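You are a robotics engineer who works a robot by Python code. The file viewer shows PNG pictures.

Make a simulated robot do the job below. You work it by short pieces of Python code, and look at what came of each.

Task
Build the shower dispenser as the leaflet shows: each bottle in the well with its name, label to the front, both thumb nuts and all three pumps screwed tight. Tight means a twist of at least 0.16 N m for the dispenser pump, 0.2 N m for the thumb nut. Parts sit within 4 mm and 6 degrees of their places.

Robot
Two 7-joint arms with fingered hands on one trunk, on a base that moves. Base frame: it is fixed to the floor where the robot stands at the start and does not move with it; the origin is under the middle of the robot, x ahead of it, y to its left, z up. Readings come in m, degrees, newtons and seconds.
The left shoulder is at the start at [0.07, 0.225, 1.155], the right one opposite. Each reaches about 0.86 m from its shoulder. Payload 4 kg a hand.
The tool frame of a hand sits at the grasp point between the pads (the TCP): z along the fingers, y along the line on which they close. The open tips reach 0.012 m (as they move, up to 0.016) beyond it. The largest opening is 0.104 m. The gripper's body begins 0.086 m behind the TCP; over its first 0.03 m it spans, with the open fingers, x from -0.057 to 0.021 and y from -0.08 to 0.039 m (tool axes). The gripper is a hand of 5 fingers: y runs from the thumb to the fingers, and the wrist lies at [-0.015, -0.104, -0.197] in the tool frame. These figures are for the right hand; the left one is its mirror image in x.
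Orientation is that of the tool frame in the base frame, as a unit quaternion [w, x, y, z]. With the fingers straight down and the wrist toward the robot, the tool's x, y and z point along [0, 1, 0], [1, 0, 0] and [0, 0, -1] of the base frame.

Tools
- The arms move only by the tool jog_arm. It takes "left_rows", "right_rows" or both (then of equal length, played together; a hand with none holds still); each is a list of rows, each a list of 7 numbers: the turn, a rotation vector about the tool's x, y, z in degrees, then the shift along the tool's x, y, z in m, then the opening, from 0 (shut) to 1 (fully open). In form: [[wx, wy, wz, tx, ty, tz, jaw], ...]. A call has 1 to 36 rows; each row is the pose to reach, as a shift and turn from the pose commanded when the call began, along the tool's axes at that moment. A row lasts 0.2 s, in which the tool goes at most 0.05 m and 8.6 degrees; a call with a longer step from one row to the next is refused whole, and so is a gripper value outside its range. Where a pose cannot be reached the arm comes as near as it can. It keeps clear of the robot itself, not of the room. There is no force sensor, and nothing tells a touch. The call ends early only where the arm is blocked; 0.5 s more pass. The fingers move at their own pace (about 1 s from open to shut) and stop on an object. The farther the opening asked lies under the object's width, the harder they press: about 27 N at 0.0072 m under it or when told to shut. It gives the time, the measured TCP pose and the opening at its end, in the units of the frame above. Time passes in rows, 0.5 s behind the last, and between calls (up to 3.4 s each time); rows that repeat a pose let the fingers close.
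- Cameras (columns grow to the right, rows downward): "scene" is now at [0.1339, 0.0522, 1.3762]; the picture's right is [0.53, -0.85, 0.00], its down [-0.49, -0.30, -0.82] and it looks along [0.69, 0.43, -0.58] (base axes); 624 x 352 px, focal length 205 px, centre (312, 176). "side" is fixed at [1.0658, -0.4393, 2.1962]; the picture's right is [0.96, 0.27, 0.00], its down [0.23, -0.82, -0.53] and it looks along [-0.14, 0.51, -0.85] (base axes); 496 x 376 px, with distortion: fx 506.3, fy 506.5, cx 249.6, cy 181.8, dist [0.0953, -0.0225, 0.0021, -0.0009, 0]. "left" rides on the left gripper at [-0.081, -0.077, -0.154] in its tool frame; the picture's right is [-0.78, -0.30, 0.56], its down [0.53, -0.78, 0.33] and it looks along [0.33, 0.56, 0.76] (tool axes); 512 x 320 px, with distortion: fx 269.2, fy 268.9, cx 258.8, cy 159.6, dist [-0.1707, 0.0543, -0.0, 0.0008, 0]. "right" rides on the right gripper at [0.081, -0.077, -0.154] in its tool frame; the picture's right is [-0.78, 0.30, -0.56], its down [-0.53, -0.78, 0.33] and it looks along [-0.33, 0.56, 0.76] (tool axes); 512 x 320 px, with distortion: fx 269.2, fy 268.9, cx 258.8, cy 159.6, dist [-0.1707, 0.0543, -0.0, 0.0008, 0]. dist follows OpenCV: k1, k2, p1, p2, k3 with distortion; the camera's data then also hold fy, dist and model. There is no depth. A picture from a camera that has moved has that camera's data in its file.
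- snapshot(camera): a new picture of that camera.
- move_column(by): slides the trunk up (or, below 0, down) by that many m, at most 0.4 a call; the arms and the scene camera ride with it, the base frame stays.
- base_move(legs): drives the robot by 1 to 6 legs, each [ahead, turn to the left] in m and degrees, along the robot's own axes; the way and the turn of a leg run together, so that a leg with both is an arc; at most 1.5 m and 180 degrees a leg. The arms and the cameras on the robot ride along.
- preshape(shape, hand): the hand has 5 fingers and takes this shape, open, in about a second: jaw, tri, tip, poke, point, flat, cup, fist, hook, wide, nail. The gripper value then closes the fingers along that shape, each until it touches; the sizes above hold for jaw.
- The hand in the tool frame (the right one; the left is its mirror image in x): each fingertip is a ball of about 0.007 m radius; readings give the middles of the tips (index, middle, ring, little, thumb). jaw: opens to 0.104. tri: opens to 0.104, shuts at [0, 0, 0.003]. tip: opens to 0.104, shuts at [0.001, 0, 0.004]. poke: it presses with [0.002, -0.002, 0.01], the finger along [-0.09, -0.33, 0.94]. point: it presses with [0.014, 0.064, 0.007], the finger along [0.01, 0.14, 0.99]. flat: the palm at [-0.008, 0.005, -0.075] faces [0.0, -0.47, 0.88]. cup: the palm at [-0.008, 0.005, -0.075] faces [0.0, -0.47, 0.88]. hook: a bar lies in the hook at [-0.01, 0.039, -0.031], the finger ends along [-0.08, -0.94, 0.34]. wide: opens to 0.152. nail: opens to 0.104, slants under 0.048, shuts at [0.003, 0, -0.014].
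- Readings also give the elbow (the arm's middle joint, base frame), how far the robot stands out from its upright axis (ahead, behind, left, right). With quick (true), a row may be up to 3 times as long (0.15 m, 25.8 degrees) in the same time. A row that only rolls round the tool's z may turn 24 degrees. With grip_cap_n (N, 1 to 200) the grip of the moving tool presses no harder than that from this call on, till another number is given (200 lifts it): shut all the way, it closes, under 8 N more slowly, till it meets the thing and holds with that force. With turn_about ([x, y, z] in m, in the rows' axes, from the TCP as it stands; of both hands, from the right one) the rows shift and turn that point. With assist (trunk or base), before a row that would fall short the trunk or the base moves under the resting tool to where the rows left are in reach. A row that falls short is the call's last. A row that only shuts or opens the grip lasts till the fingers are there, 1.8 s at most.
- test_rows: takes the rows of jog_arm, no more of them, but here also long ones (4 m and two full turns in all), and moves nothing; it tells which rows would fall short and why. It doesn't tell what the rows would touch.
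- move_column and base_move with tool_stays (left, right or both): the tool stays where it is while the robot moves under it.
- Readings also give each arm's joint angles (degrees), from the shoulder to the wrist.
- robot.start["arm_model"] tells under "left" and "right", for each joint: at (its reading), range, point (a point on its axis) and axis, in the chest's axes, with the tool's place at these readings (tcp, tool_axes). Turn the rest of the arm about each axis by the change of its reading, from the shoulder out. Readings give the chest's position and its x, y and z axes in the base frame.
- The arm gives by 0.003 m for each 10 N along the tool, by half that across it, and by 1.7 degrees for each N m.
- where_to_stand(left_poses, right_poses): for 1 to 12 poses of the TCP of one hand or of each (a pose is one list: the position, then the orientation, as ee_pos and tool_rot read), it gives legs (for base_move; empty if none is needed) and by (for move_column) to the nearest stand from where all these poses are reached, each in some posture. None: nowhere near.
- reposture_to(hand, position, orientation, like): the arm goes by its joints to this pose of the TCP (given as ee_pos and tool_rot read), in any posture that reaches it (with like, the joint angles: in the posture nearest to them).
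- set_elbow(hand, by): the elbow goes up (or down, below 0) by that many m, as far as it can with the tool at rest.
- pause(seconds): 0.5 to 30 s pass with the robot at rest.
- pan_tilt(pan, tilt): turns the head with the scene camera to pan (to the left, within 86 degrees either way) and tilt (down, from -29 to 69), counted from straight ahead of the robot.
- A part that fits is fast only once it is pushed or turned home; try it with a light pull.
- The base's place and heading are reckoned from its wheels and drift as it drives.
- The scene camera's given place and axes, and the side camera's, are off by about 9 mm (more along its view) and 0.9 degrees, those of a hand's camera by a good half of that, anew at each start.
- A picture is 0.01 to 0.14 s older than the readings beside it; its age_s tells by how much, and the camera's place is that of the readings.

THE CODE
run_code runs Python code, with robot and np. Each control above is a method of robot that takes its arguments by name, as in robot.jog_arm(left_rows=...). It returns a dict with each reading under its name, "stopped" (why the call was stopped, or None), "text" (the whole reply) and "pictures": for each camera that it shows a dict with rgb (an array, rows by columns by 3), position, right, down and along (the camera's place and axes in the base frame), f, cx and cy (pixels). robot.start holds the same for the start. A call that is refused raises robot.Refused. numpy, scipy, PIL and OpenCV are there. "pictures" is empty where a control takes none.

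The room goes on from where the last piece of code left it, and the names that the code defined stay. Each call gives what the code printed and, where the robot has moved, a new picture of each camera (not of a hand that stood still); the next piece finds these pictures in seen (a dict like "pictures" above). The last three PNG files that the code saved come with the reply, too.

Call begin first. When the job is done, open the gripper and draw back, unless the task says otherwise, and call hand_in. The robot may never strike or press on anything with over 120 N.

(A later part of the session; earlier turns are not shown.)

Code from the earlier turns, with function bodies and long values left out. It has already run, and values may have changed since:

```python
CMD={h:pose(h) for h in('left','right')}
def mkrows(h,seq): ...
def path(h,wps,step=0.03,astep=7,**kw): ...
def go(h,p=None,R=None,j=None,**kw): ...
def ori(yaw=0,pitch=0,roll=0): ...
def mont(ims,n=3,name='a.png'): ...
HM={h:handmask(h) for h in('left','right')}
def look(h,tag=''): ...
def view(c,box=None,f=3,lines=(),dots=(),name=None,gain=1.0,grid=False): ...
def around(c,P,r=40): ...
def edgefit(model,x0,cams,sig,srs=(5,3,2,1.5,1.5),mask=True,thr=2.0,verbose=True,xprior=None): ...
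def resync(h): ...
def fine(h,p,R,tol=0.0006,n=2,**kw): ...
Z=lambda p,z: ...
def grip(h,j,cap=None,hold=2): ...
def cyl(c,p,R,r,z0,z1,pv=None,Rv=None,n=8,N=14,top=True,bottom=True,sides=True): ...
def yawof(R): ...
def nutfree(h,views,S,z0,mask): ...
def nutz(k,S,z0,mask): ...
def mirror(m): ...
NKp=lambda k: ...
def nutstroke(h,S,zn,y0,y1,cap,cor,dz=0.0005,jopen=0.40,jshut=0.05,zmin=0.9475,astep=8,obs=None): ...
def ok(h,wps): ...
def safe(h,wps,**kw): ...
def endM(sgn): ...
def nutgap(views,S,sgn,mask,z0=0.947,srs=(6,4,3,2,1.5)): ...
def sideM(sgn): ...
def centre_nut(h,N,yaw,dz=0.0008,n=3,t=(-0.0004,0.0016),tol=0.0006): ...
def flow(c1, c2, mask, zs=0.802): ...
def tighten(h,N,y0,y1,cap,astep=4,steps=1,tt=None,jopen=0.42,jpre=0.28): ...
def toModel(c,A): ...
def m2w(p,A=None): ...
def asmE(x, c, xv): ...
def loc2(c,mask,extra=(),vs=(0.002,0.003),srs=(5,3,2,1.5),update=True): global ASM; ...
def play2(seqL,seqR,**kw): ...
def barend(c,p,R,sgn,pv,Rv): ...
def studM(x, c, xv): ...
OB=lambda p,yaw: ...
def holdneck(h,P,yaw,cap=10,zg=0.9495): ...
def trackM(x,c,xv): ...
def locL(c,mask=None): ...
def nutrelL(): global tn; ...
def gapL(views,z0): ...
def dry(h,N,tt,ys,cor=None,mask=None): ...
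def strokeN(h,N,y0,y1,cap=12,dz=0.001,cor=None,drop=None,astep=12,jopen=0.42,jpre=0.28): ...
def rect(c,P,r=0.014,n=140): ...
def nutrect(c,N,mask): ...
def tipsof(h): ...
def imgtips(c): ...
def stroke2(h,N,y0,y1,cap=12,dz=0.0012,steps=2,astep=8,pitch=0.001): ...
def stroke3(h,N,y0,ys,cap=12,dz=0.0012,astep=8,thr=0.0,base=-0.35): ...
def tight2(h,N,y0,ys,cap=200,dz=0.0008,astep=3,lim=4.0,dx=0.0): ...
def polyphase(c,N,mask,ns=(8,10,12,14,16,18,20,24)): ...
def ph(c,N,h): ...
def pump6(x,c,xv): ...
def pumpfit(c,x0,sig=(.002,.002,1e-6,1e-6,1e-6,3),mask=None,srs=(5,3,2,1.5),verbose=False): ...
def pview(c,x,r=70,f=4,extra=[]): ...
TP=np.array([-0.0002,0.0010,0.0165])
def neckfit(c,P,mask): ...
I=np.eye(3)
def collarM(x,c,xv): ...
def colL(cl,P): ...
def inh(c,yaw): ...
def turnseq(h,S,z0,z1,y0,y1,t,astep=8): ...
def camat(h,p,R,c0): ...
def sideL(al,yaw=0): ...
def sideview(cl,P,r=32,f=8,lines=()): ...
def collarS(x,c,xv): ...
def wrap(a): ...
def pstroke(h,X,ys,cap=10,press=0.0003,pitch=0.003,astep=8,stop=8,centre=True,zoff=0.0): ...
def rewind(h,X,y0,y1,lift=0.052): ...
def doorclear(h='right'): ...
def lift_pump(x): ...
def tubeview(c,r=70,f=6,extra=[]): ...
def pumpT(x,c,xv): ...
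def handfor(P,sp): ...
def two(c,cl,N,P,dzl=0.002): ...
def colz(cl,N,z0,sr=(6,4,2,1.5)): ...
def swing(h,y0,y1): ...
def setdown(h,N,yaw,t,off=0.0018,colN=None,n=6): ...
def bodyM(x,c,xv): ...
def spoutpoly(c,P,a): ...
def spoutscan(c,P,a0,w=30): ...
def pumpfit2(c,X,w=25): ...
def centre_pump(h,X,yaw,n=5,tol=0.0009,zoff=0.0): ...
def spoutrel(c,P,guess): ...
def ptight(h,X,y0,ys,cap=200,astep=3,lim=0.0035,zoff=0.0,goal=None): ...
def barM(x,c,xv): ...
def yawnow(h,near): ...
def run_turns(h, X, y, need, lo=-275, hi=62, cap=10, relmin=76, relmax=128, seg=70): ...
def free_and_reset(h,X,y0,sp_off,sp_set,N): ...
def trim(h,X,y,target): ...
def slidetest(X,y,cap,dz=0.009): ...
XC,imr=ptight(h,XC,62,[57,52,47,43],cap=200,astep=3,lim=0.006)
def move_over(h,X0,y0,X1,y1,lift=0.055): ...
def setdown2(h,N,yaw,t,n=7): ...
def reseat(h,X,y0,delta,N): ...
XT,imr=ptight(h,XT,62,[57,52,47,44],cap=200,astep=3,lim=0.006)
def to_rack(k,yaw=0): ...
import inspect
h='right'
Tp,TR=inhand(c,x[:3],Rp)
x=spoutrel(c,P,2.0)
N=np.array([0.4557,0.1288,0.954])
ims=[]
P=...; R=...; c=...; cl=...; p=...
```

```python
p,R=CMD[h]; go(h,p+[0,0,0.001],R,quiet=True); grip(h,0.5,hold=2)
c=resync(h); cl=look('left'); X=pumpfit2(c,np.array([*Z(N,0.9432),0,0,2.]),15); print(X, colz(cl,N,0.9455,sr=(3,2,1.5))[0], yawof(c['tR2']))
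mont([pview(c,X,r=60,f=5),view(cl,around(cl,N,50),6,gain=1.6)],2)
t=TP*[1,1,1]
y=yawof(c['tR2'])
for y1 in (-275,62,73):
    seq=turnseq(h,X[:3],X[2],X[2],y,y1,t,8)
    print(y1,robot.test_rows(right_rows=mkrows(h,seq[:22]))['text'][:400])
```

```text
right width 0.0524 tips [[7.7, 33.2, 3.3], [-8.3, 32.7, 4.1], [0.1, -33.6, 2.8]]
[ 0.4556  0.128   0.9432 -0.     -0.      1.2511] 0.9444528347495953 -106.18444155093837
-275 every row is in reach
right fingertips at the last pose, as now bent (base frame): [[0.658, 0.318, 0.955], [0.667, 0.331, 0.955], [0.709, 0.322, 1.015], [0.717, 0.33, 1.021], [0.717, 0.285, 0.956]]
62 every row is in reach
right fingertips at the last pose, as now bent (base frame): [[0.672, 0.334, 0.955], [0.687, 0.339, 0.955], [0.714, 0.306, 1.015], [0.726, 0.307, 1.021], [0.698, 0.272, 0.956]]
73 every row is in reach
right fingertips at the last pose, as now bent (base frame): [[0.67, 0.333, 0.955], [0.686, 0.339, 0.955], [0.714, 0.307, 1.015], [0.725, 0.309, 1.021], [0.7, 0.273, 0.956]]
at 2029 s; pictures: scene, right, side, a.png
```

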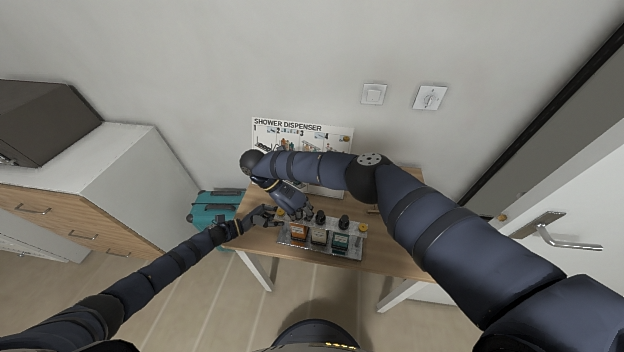

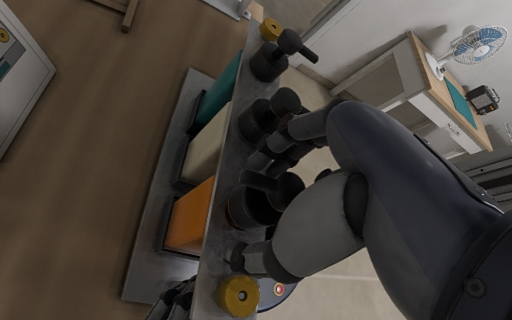

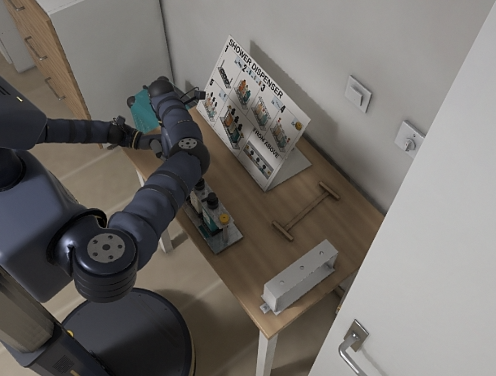

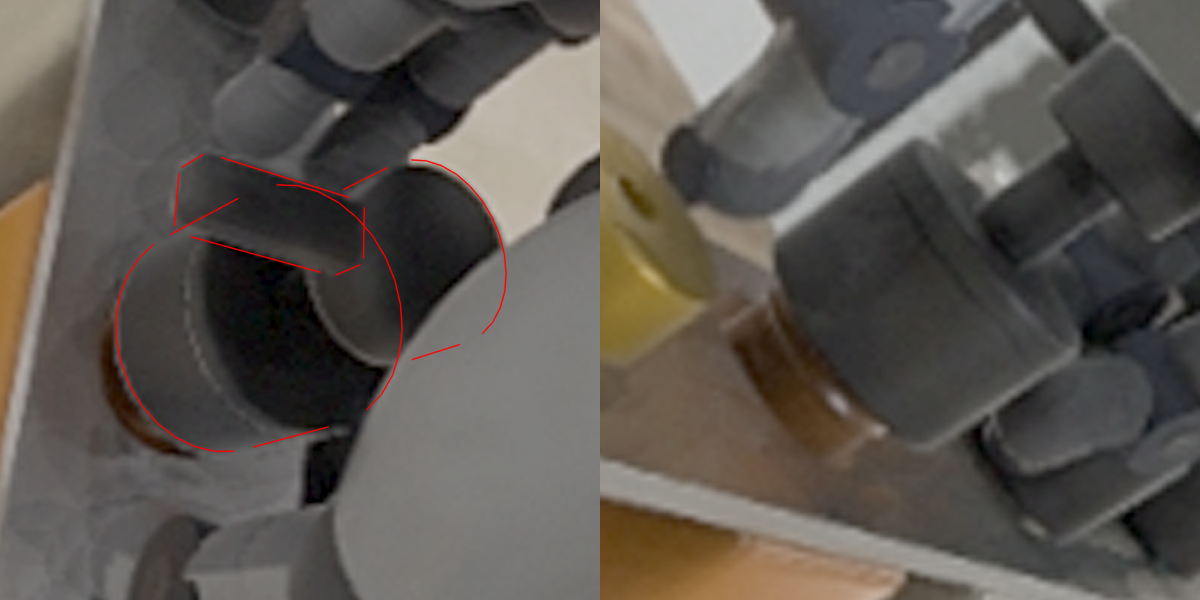

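```python
s0=X[5]; print(cl['position'])
X,imr,hit=pstroke(h,X,[-106,-140,-185,-230,-275],press=0.001,stop=18); d0=X[5]-s0; print(d0,hit)
cl=look('left'); zc=colz(cl,N,0.9435,sr=(3,2,1.5)); print(zc[0])
mont(imr+[view(cl,around(cl,N,45),4,zc[1],gain=1.6)],4)
```

```text
[0.3778 0.3296 1.0015]
centred 3 err [ 0.8 -1.   0.3] X [ 0.456   0.1297  0.9432 -2.6422]
 closed rel 108.2 lag 0.13 [[8.2, 17.5, 4.0], [-8.7, 18.9, 3.3], [-0.2, -21.9, 3.1]]
  -140 err [-0.4  0.3  1.6] lag -0.04 rel 109.0 spout -31.0 [[9.2, 16.5, 4.8], [-9.0, 20.1, 3.8], [0.2, -21.5, 3.0]]
  -185 err [-1.  -0.3  0.6] lag -0.02 rel 107.4 spout -77.6 [[9.0, 18.4, 4.6], [-9.0, 20.1, 3.8], [-0.5, -21.2, 1.9]]
  -230 err [-2.1  0.8  1.1] lag -0.04 rel 108.0 spout -122.0 [[7.9, 18.3, 3.7], [-9.0, 20.1, 3.8], [0.4, -20.7, 3.3]]
  -275 err [-3.   2.2  1.4] lag 0.07 rel 108.3 spout -166.7 [[7.9, 18.3, 3.7], [-8.7, 19.8, 2.4], [0.4, -20.7, 3.3]]
 open: X [0.4548 0.1317 0.9418] spout -163.3 spring [ 1.73 -1.97  1.46] [-0.48 -0.42 -0.13] q [54.0, 24.4, -76.3, 96.2, -117.1, 53.9, 171.6] t 2041.9
-164.50826639901518 False
0.9436687885705637
at 2042 s; pictures: scene, right, side, a.png
```

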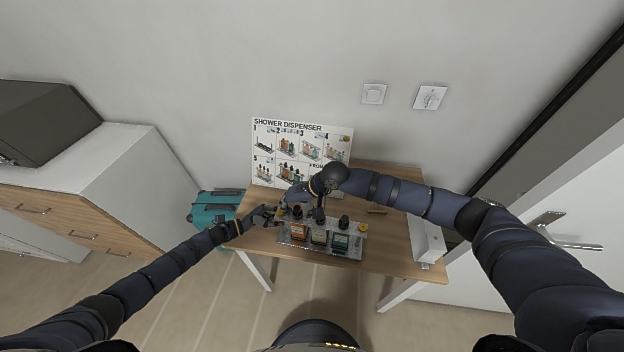

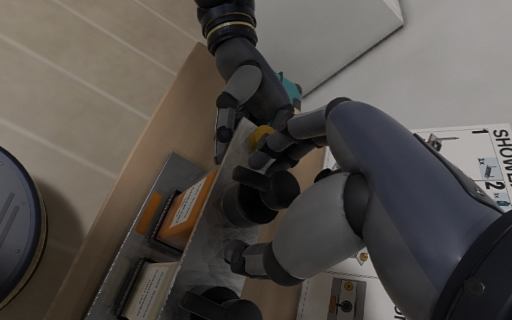

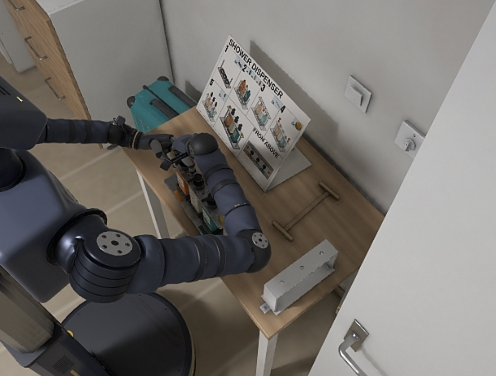

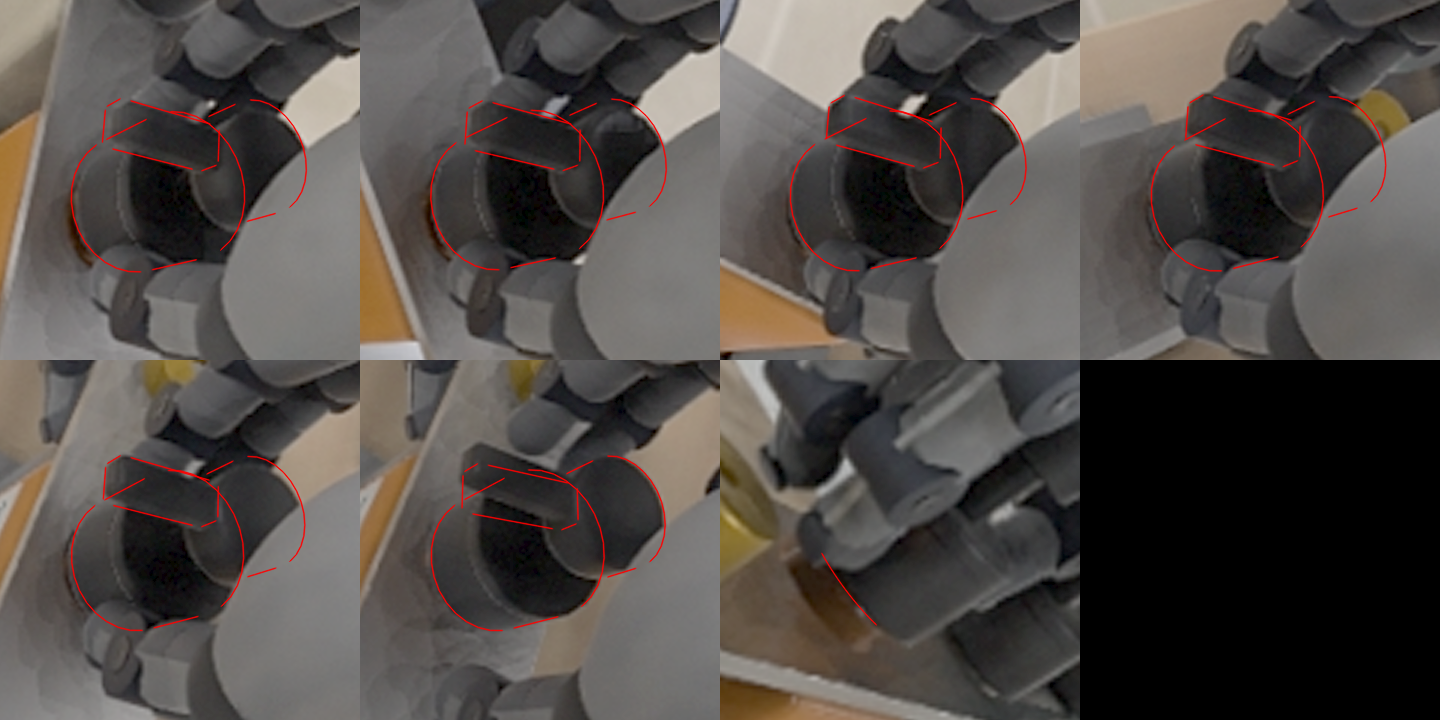

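```python
c=look(h); X=pumpfit2(c,X,20); print(X); d0=X[5]-s0; print(d0, robot.start['arm_model']['right'] if False else '')
X,y,done,ims=run_turns(h,X,-275,-850-d0,lo=-272)
print(X,y,done)
cl=look('left'); zc=colz(cl,N,0.9385,sr=(3,2,1.5)); print(zc[0])
mont(ims+[view(cl,around(cl,N,45),4,zc[1],gain=1.6)],4)
```

```text
[   0.4546    0.1316    0.9418   -0.       -0.     -171.2849]
-172.53608214043496 
centred 2 err [-0.9  0.1 -0.1] X [  0.4547   0.1307   0.9418 189.5449]
 closed rel 127.8 lag -0.13 [[8.8, 20.1, 3.3], [-9.4, 19.9, 4.2], [-0.3, -21.1, 3.1]]
  -4.8 err [0.8 1.4 0.2] lag -0.23 rel 127.7 spout 122.9 [[8.8, 19.8, 3.0], [-9.4, 19.9, 4.2], [-0.3, -21.1, 3.1]]
  -71.6 err [1.5 0.1 0.3] lag -0.03 rel 128.0 spout 56.4 [[8.8, 19.8, 3.0], [-8.2, 20.0, 2.9], [-0.3, -21.1, 3.1]]
  -138.4 err [ 1.5  0.9 -0.2] lag -0.27 rel 128.5 spout -9.9 [[9.1, 20.3, 3.8], [-8.5, 20.0, 3.7], [-0.3, -21.1, 3.1]]
  -205.2 err [1.1 0.1 0. ] lag -0.11 rel 127.9 spout -77.3 [[9.1, 20.3, 3.8], [-9.1, 18.1, 3.5], [-0.3, -21.1, 3.1]]
  -272.0 err [0.9 0.5 0.8] lag -0.04 rel 128.9 spout -143.1 [[8.9, 18.1, 4.0], [-8.2, 19.4, 3.9], [0.0, -21.0, 3.4]]
 open: X [0.4547 0.1306 0.9391] spout -142.3 spring [ 0.12  0.27 -0.14] [-0.03 -0.05  0.08] q [59.5, 24.4, -83.2, 94.8, -112.0, 49.6, 170.0] t 2063.8
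== done -331.0 of -677.4639178595651
centred 2 err [0.1 0.5 0.4] X [   0.4536    0.1304    0.9391 -142.3917]
 closed rel 78.9 lag -0.18 [[9.3, 18.7, 4.4], [-7.8, 18.9, 4.3], [-0.8, -23.6, 2.9]]
  -272.0 err [-1.   0.8  1.2] lag 0.03 rel 81.8 spout 169.8 [[8.9, 18.3, 4.4], [-8.6, 17.5, 4.5], [-1.2, -22.5, 3.4]]
 open: X [0.4529 0.1289 0.9387] spout -194.2 spring [-0.28  0.24 -0.97] [-0.12  0.02  0.  ] q [60.3, 24.9, -84.8, 95.4, -112.2, 48.0, 170.8] t 2072.1
== done -382.9 of -677.4639178595651
centred 1 err [0.1 0.9 1.3] X [  0.4534   0.1318   0.9387 172.6738]
 closed rel 111.8 lag -0.0 [[9.6, 17.9, 4.3], [-9.0, 19.6, 4.2], [0.4, -21.8, 2.9]]
  3.1 err [ 0.5 -0.3  0.4] lag -0.18 rel 112.2 spout 115.3 [[9.3, 16.9, 3.6], [-9.0, 19.6, 4.2], [-0.1, -20.8, 2.7]]
  -55.8 err [ 2.3 -0.9 -0.5] lag -0.14 rel 110.5 spout 54.7 [[9.7, 18.3, 4.1], [-9.0, 19.6, 4.2], [1.5, -22.0, 3.5]]
  -114.8 err [ 0.8 -1.7  0.2] lag -0.18 rel 111.3 spout -3.5 [[9.7, 18.3, 4.1], [-9.0, 19.6, 4.2], [1.5, -22.0, 3.5]]
  -173.7 err [-0.1 -3.3  0.1] lag -0.1 rel 110.2 spout -63.5 [[9.7, 18.3, 4.1], [-9.2, 18.9, 4.1], [1.5, -22.0, 3.5]]
  -232.6 err [-1.6 -1.   0.5] lag 0.13 rel 112.2 spout -120.4 [[8.3, 17.1, 4.8], [-9.2, 18.9, 4.1], [-0.4, -22.3, 3.0]]
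 open: X [0.4535 0.1302 0.9362] spout -123.3 spring [ 2.18  0.88 -0.32] [ 0.23 -0.27 -0.09] q [62.0, 16.1, -81.3, 76.1, -82.4, 65.7, 113.4] t 2092.5
== done -672.1 of -677.4639178595651
centred 1 err [-0.   0.4 -0.8] X [   0.4534    0.1305    0.9362 -123.112 ]
 closed rel 101.3 lag 0.05 [[9.0, 18.5, 3.6], [-8.2, 19.5, 3.9], [-0.1, -21.9, 2.9]]
  -229.4 err [-0.3 -0.2  0.1] lag 0.2 rel 102.8 spout -126.6 [[9.0, 18.5, 3.6], [-9.1, 18.5, 3.6], [-0.1, -21.9, 2.9]]
 open: X [0.4535 0.1303 0.9362] spout -126.1 spring [ 0.14 -0.27  0.54] [-0.01  0.04  0.02] q [62.4, 15.1, -81.4, 74.3, -81.0, 68.3, 110.0] t 2098.6
== done -674.8 of -677.4639178595651
[   0.4535    0.1303    0.9362    0.        0.     -126.0885] -229.39999999999998 -674.8035188493426
0.93615021989591
at 2099 s; pictures: scene, right, side, a.png
```

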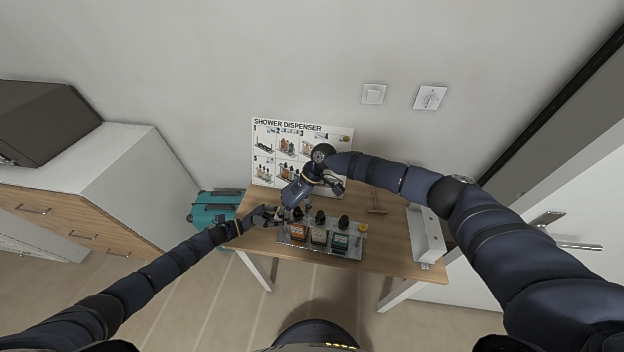

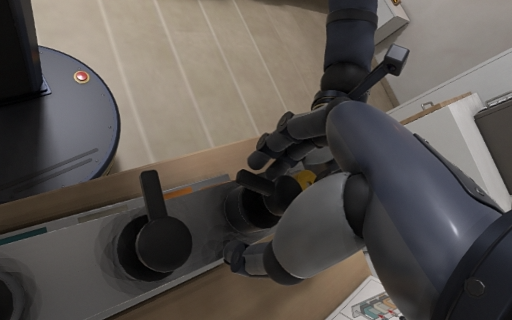

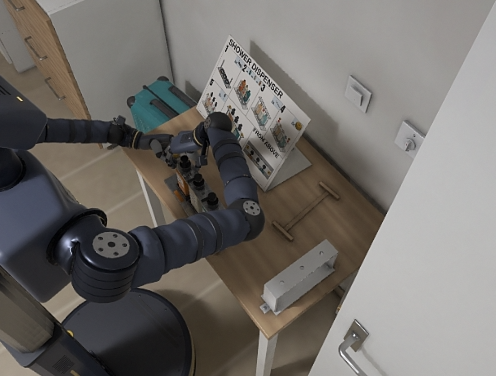

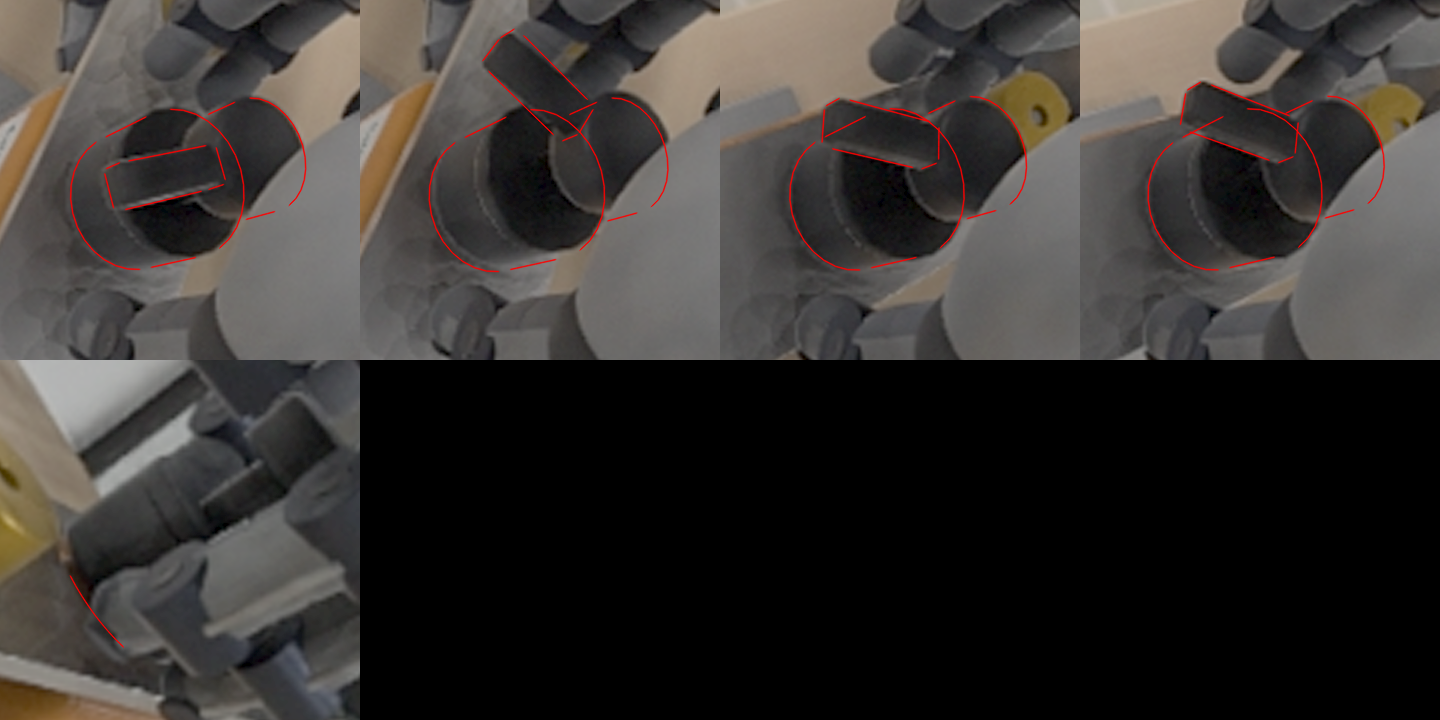

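```python
swing(h,y,-206)
X,imr=ptight(h,X,-206,[-226,-244,-254,-261,-267,-273],cap=200,astep=5,lim=0.006)
mont(imr,5)
```

```text
centred 1 err [0.2 0.1 0.2] X [   0.4534    0.13      0.9362 -128.3689]
 closed lag -0.08 spout -127.4 [[8.7, 20.2, 4.0], [-10.1, 19.9, 3.0], [-0.2, -20.2, 1.5]]
  -226 err [-0.2 -0.5 -1.2] dlag -0.18 spout -145.3 off [ 0.3  1.2 -1.1] [[8.8, 19.3, 3.2], [-10.4, 19.2, 3.0], [-0.2, -20.6, 2.1]]
  -244 err [ 0.2 -0.4 -1.5] dlag 0.05 spout -165.0 off [ 0.6  1.7 -1.4] [[7.8, 20.0, 4.1], [-10.4, 19.2, 3.0], [0.8, -19.1, 2.0]]
  -254 err [-0.6 -0.7 -1. ] dlag 0.21 spout -175.2 off [ 0.5  1.9 -0.8] [[7.8, 20.0, 4.1], [-10.4, 19.2, 3.0], [-0.9, -19.1, 1.5]]
  -261 err [-0.6 -1.5 -1.2] dlag -0.28 spout 178.2 off [ 0.2  1.7 -1. ] [[7.8, 20.0, 4.1], [-10.4, 19.2, 3.0], [-0.9, -19.1, 1.5]]
  -267 err [-0.4 -1.5 -0.5] dlag -0.18 spout 171.9 off [ 0.2  1.8 -0.4] [[7.8, 20.0, 4.1], [-10.4, 19.2, 3.0], [-0.9, -19.1, 1.5]]
  -273 err [-0.5 -2.  -0.4] dlag 0.03 spout 165.6 off [-0.8  1.6 -0.2] [[7.8, 20.0, 4.1], [-10.4, 19.2, 3.0], [-0.9, -19.1, 1.5]]
 open: X [0.4534 0.1298 0.9362] spout -128.4 -> 166.6 spring [-0.28 -0.49  1.4 ] [ 0.09  0.31 -0.05] t 2111.5
at 2111 s; pictures: scene, right, side, a.png
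```

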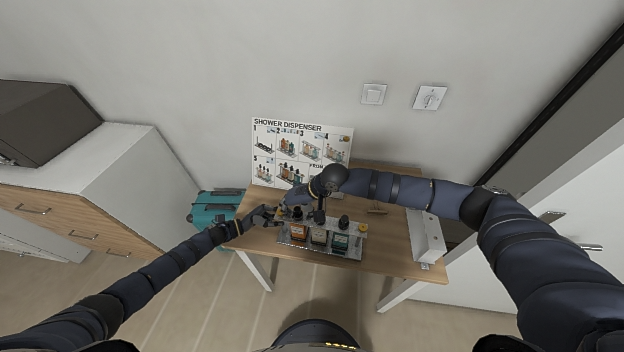

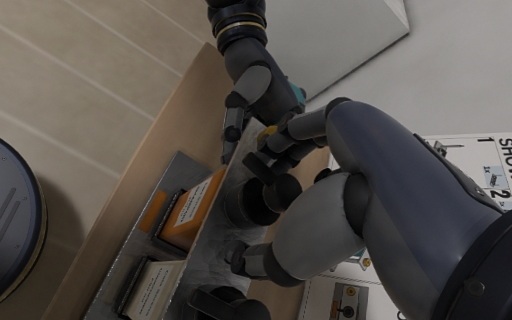

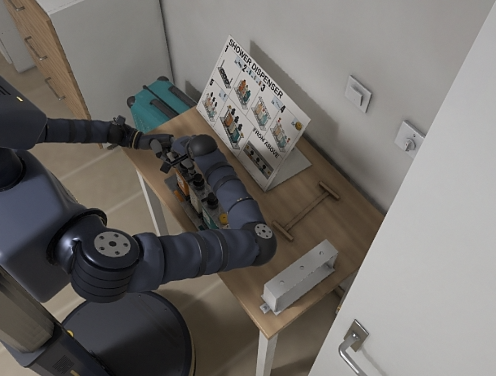

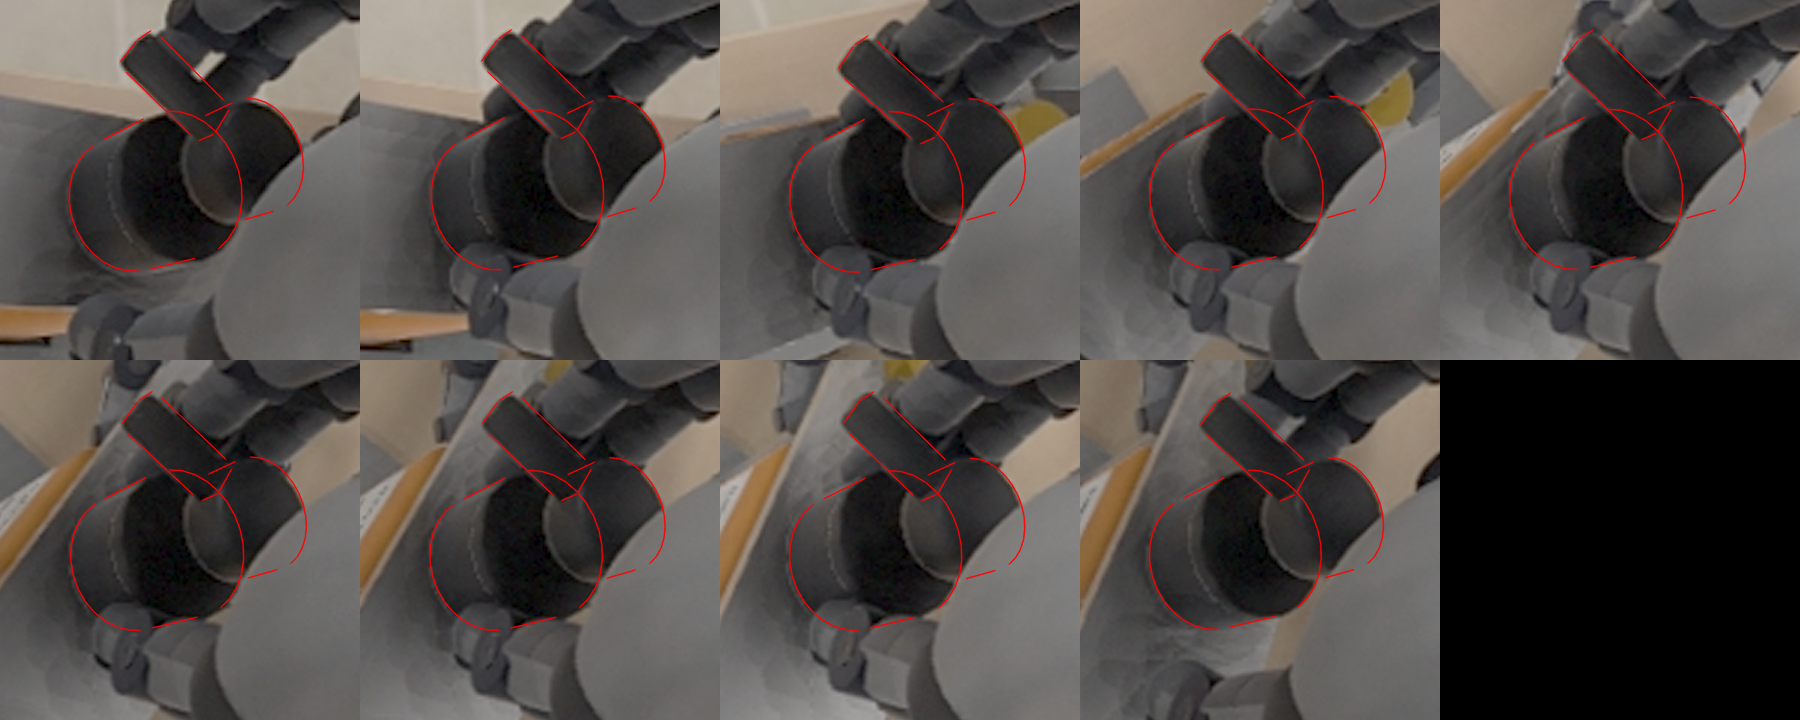

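```python
rewind(h,X,-273,62); X[5]=wrap(X[5]-62)+62
X,imr=ptight(h,X,62,[57,52,47,42],cap=200,astep=3,lim=0.006)
mont(imr,4)
```

```text
centred 1 err [-0.1  0.4 -0.1] X [  0.4533   0.1311   0.9362 168.664 ]
 closed lag 0.28 spout 174.1 [[8.3, 16.7, 3.6], [-8.3, 19.2, 4.6], [-0.4, -20.2, 3.2]]
  57 err [-1.7  0.4 -0.7] dlag -0.07 spout 172.3 off [-1.7  2.4 -0.8] [[8.3, 16.7, 3.6], [-9.4, 19.6, 3.0], [-2.0, -19.9, 1.7]]
  52 err [-0.7  0.3  0. ] dlag 0.02 spout 170.8 off [-3.1  2.5 -0.1] [[8.6, 15.8, 3.8], [-9.4, 19.6, 3.0], [-4.1, -20.5, 1.6]]
  47 err [-1.2  1.  -0.8] dlag 0.48 spout 167.3 off [-3.7  0.5 -0.9] [[8.9, 16.8, 4.3], [-8.2, 21.0, 3.9], [-4.1, -20.5, 1.6]]
  42 err [-0.8  2.6 -1.6] dlag 0.83 spout 166.7 off [-4.5  0.4 -1.7] [[9.1, 15.0, 3.5], [-8.2, 21.0, 3.9], [-5.4, -19.6, 1.8]]
 open: X [0.4541 0.1306 0.9362] spout 168.7 -> 168.3 spring [ 1.65 -2.06 -0.84] [-0.21  0.11 -1.12] t 2128.6
at 2129 s; pictures: scene, right, side, a.png
```

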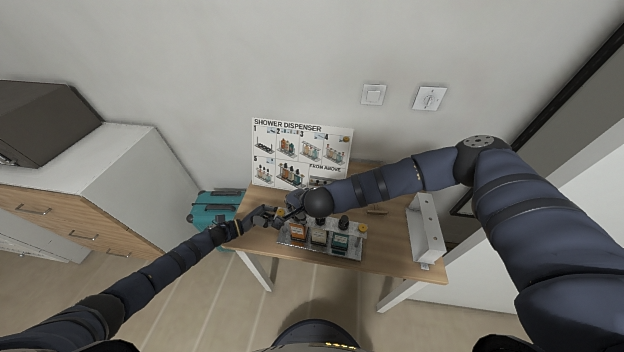

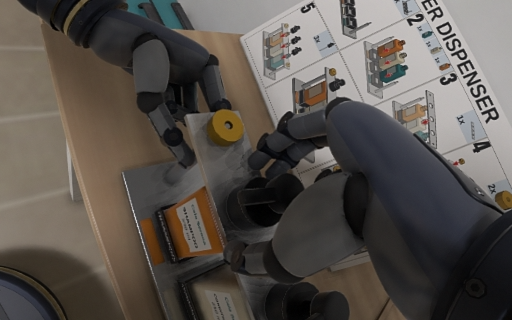

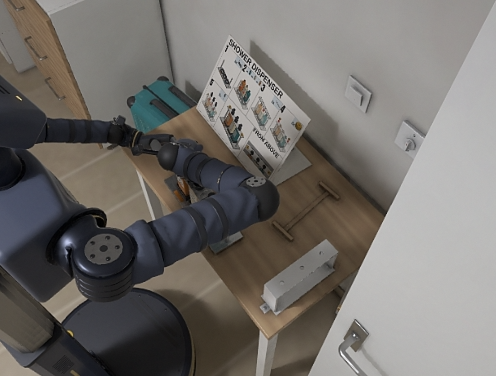

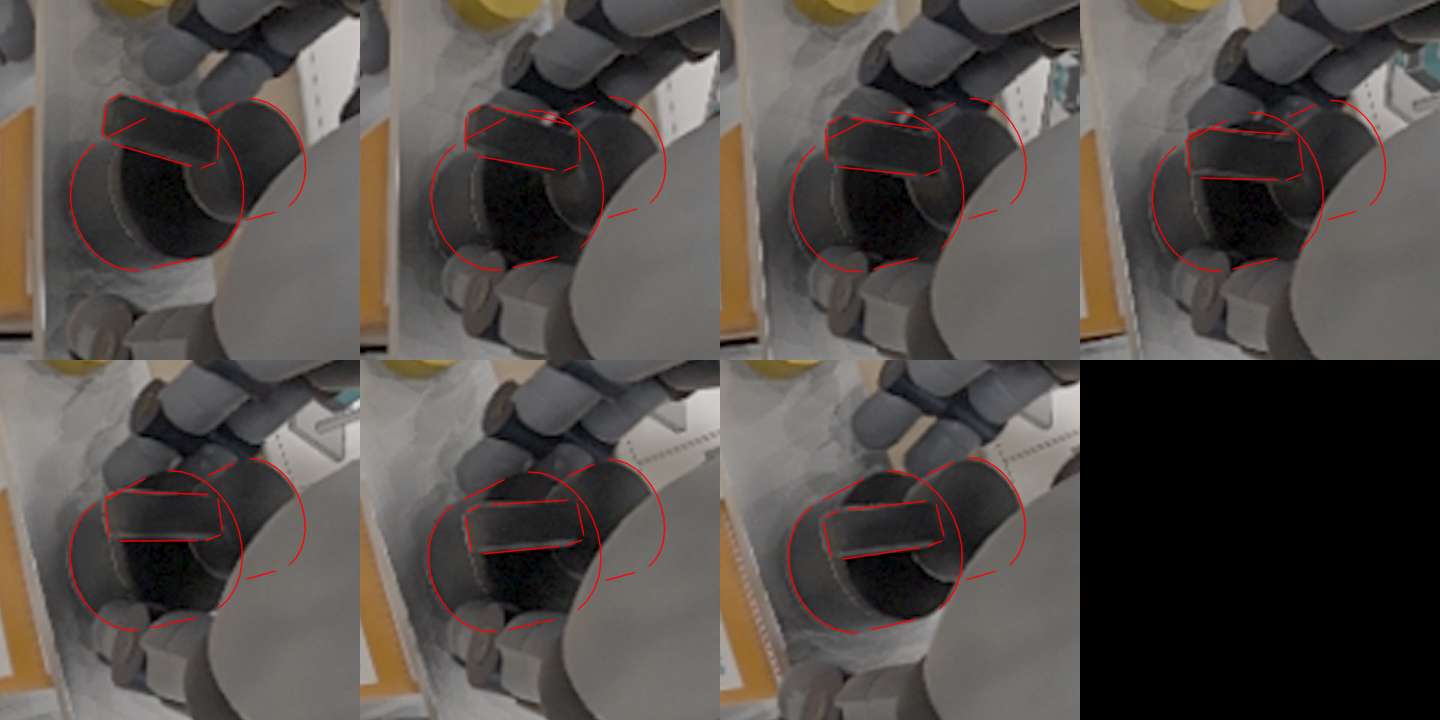

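```python
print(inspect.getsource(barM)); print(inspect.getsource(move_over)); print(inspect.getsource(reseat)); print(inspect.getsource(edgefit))
XO=X.copy()
print(XT,XC)
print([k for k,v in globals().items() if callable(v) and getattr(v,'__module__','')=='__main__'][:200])
```

```text
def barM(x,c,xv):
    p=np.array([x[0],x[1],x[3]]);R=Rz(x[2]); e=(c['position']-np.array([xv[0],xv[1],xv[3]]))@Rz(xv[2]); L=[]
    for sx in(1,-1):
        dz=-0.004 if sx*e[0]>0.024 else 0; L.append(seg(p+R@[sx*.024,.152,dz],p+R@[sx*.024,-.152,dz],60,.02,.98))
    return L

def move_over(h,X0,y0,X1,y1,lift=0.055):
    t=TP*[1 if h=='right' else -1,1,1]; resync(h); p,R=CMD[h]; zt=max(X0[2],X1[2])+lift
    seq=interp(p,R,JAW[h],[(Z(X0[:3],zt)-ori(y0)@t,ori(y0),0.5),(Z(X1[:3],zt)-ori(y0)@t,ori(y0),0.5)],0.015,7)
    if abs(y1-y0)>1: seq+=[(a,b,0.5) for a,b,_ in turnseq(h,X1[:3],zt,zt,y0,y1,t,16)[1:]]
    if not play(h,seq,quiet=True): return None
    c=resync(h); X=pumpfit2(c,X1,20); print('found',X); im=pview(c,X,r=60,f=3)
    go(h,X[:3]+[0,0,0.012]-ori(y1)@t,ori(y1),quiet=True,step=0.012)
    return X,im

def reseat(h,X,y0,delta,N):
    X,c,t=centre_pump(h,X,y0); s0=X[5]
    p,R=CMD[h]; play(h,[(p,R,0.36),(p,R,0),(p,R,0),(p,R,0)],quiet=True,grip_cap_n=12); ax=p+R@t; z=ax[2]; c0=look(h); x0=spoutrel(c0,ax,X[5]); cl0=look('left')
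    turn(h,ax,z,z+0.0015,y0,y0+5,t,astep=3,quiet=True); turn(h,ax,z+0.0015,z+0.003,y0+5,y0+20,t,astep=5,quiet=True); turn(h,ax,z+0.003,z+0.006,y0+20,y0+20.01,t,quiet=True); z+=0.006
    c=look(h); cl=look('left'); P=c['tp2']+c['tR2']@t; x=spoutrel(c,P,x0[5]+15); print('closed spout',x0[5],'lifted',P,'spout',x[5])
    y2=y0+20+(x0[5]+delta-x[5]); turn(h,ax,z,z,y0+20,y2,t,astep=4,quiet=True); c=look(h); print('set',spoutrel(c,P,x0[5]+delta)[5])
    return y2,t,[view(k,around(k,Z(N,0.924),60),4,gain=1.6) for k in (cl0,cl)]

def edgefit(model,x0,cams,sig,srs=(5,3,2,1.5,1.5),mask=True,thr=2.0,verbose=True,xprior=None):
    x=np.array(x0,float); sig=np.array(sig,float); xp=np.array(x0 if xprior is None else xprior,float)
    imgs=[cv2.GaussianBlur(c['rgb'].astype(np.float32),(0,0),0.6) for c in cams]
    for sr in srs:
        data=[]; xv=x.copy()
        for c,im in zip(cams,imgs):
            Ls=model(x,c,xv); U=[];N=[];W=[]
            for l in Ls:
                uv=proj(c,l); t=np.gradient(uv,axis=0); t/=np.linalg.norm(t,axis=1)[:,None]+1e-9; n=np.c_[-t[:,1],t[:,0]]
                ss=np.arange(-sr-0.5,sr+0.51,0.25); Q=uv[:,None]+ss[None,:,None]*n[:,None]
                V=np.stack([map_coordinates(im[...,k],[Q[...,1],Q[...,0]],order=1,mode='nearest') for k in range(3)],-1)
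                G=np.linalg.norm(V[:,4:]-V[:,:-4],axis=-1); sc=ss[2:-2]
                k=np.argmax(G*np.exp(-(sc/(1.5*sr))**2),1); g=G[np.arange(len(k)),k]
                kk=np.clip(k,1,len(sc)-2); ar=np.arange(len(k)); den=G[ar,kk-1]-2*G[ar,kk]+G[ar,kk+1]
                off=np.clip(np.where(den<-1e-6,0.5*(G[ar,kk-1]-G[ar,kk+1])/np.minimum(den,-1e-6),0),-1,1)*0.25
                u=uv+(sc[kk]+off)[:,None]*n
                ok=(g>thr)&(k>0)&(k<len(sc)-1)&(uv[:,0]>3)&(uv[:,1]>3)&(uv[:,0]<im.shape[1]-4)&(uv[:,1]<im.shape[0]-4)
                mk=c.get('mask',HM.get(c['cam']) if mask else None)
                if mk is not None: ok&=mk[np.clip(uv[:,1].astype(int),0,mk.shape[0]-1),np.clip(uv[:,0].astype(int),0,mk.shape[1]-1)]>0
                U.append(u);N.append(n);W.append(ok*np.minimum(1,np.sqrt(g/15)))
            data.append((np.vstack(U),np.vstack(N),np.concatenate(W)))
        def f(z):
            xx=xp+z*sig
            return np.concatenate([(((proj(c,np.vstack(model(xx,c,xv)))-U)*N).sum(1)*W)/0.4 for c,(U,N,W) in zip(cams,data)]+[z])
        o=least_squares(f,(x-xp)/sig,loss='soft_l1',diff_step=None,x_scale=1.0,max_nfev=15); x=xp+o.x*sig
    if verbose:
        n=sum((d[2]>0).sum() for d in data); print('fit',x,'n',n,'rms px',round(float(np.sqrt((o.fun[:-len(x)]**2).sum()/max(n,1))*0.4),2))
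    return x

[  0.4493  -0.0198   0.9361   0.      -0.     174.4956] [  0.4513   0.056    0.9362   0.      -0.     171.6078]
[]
at 2129 s; pictures: none, as the robot has not moved
```

```python
resync(h); p,R=CMD[h]
path(h,[(p+[0,0,0.06],R,0.5)],step=0.015)
path(h,[(np.array([0.46,0.10,1.05]),ori(0),0.5)],step=0.02)
cs=[resync(h)]
path(h,[(np.array([0.45,0.12,1.06]),ori(-40),0.5)],step=0.02)
cs.append(resync(h))
mont([view(k,None,2,gain=1.6) for k in cs],1)
```

```text
right p [0.4531 0.1317 1.0099] err mm [ 1.   1.6 -0.8] rot err [-0.04  0.03 -0.  ] w 0.0521 q [85.8, 19.2, -110.3, 110.5, -140.7, 58.5, -100.0] elb [ 0.44 -0.23  1.31] t 2129.9
right p [0.4588 0.1004 1.0505] err mm [-1.2  0.4  0.5] rot err [ 0.04 -0.11  0.06] w 0.0521 q [85.1, 13.7, -102.6, 111.7, -134.1, 93.2, -67.3] elb [ 0.44 -0.21  1.31] t 2131.7
right p [0.4496 0.1203 1.0609] err mm [-0.4  0.3  0.9] rot err [ 0.12  0.11 -0.27] w 0.0521 q [86.2, -1.1, -100.4, 94.3, -115.0, 111.1, -34.8] elb [ 0.43 -0.12  1.31] t 2133.4
at 2133 s; pictures: scene, right, side, a.png
```

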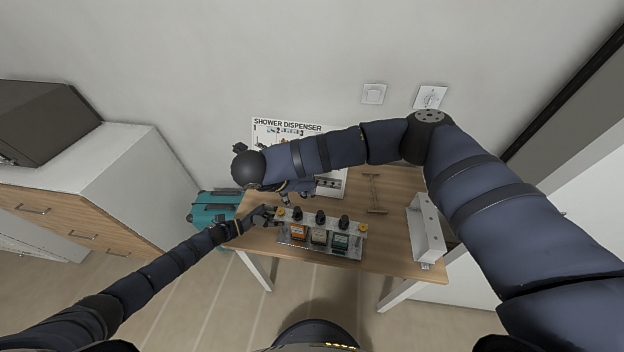

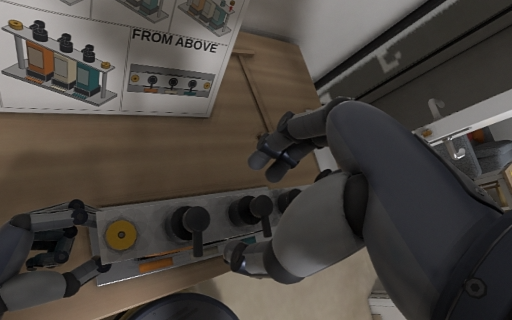

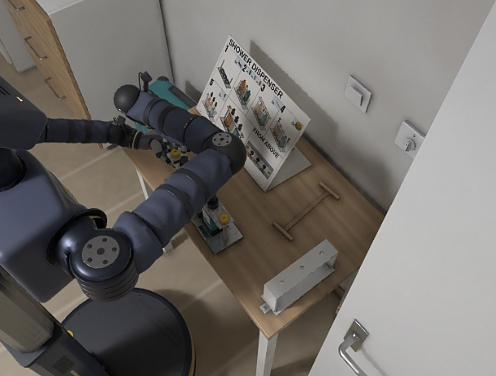

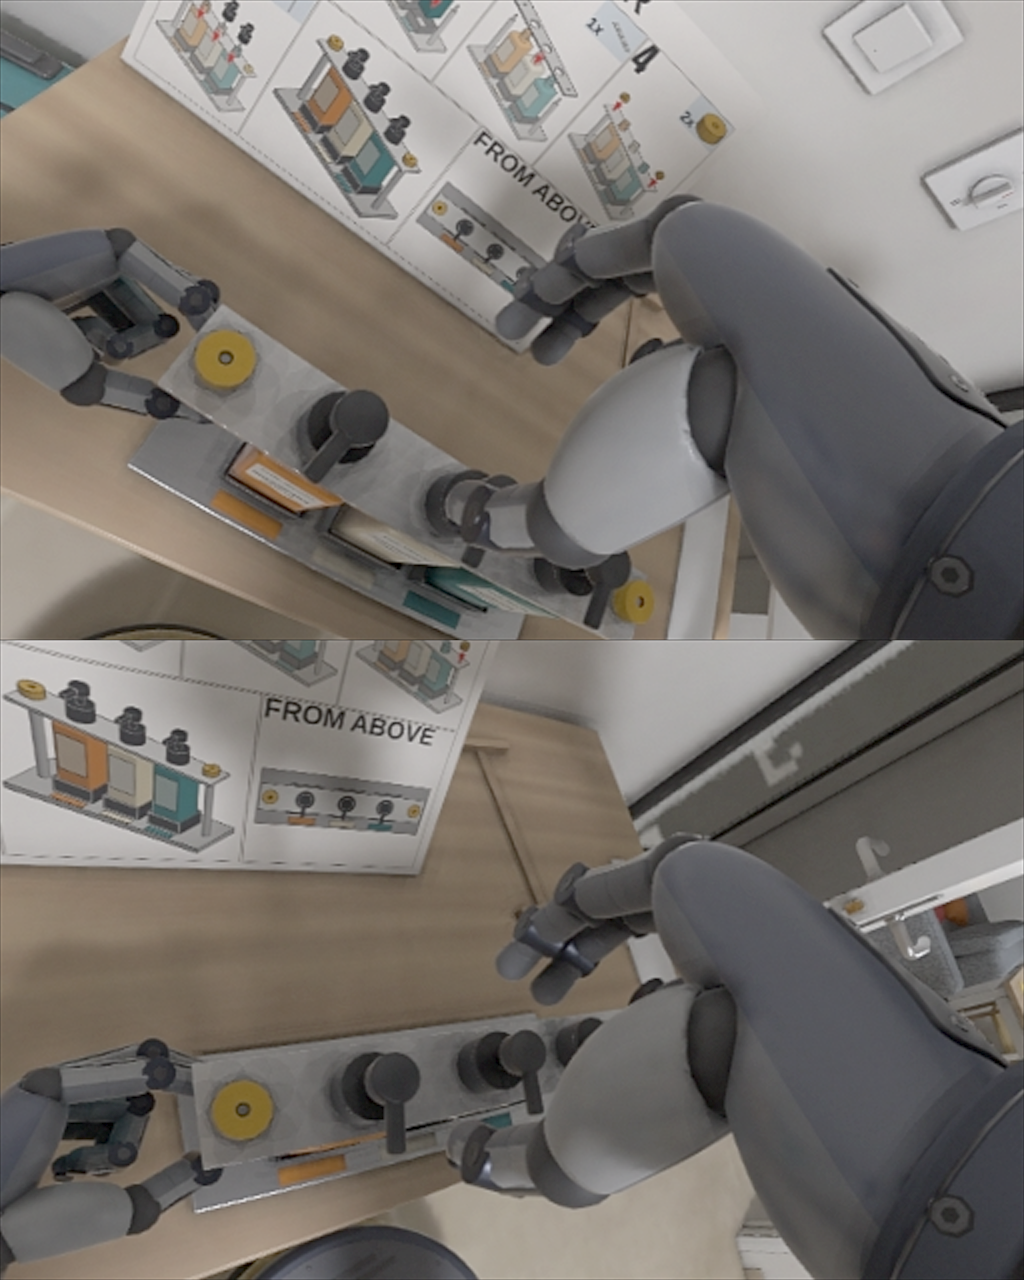

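```python
path(h,[(np.array([0.46,0.04,1.07]),ori(-40),0.5)],step=0.02); cs.append(resync(h))
path(h,[(np.array([0.46,-0.03,1.07]),ori(-40),0.5)],step=0.02); cs.append(resync(h))
ims=[]
for k in cs:
    xb=edgefit(barM,[0.452,0.055,-3,0.933],[k],(.003,1e-6,2,1e-6),verbose=False); out=[round(xb[2],2)]; L=barM(xb,k,xb)
    for Xp in (XO,XC,XT):
        xx=edgefit(pump6,Xp,[k],(.002,.002,1e-6,1e-6,1e-6,4),srs=(3,2,1.5,1.2),verbose=False); out.append(np.round(xx[[0,1,5]],4)); L+=[(l,1) for l in pump6(xx,k,xx)]
    print(xb,out); ims.append(view(k,(40,150,330,320),3,L,gain=1.6))
mont(ims,2)
```

```text
right p [0.4612 0.0396 1.07  ] err mm [ 1.2 -0.4  0. ] rot err [-0.23  0.    0.15] w 0.0521 q [98.0, 10.4, -110.5, 109.0, -107.7, 101.5, -30.9] elb [ 0.44 -0.19  1.38] t 2135.0
right p [ 0.4615 -0.0312  1.0714] err mm [ 1.5 -1.2  1.4] rot err [-0.11  0.   -0.02] w 0.0521 q [102.0, 21.1, -116.4, 119.9, -110.1, 97.5, -30.0] elb [ 0.44 -0.25  1.4 ] t 2136.4
[ 0.4514  0.055  -3.0666  0.933 ] [np.float64(-3.07), array([  0.4536,   0.1312, 167.0855]), array([  0.4513,   0.0562, 172.6833]), array([  0.4493,  -0.0198, 174.4956])]
[ 0.4496  0.055  -5.4601  0.933 ] [np.float64(-5.46), array([  0.4542,   0.1311, 167.3064]), array([  0.4521,   0.056 , 174.9371]), array([  0.4493,  -0.0198, 174.4956])]
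[ 0.4518  0.055  -3.1432  0.933 ] [np.float64(-3.14), array([  0.4546,   0.131 , 167.4981]), array([  0.4523,   0.0562, 171.3973]), array([  0.4483,  -0.0188, 177.6414])]
[ 0.4524  0.055  -3.1108  0.933 ] [np.float64(-3.11), array([  0.4553,   0.1305, 168.3141]), array([  0.4528,   0.0559, 173.4985]), array([  0.4488,  -0.0188, 173.2656])]
at 2136 s; pictures: scene, right, side, a.png
```

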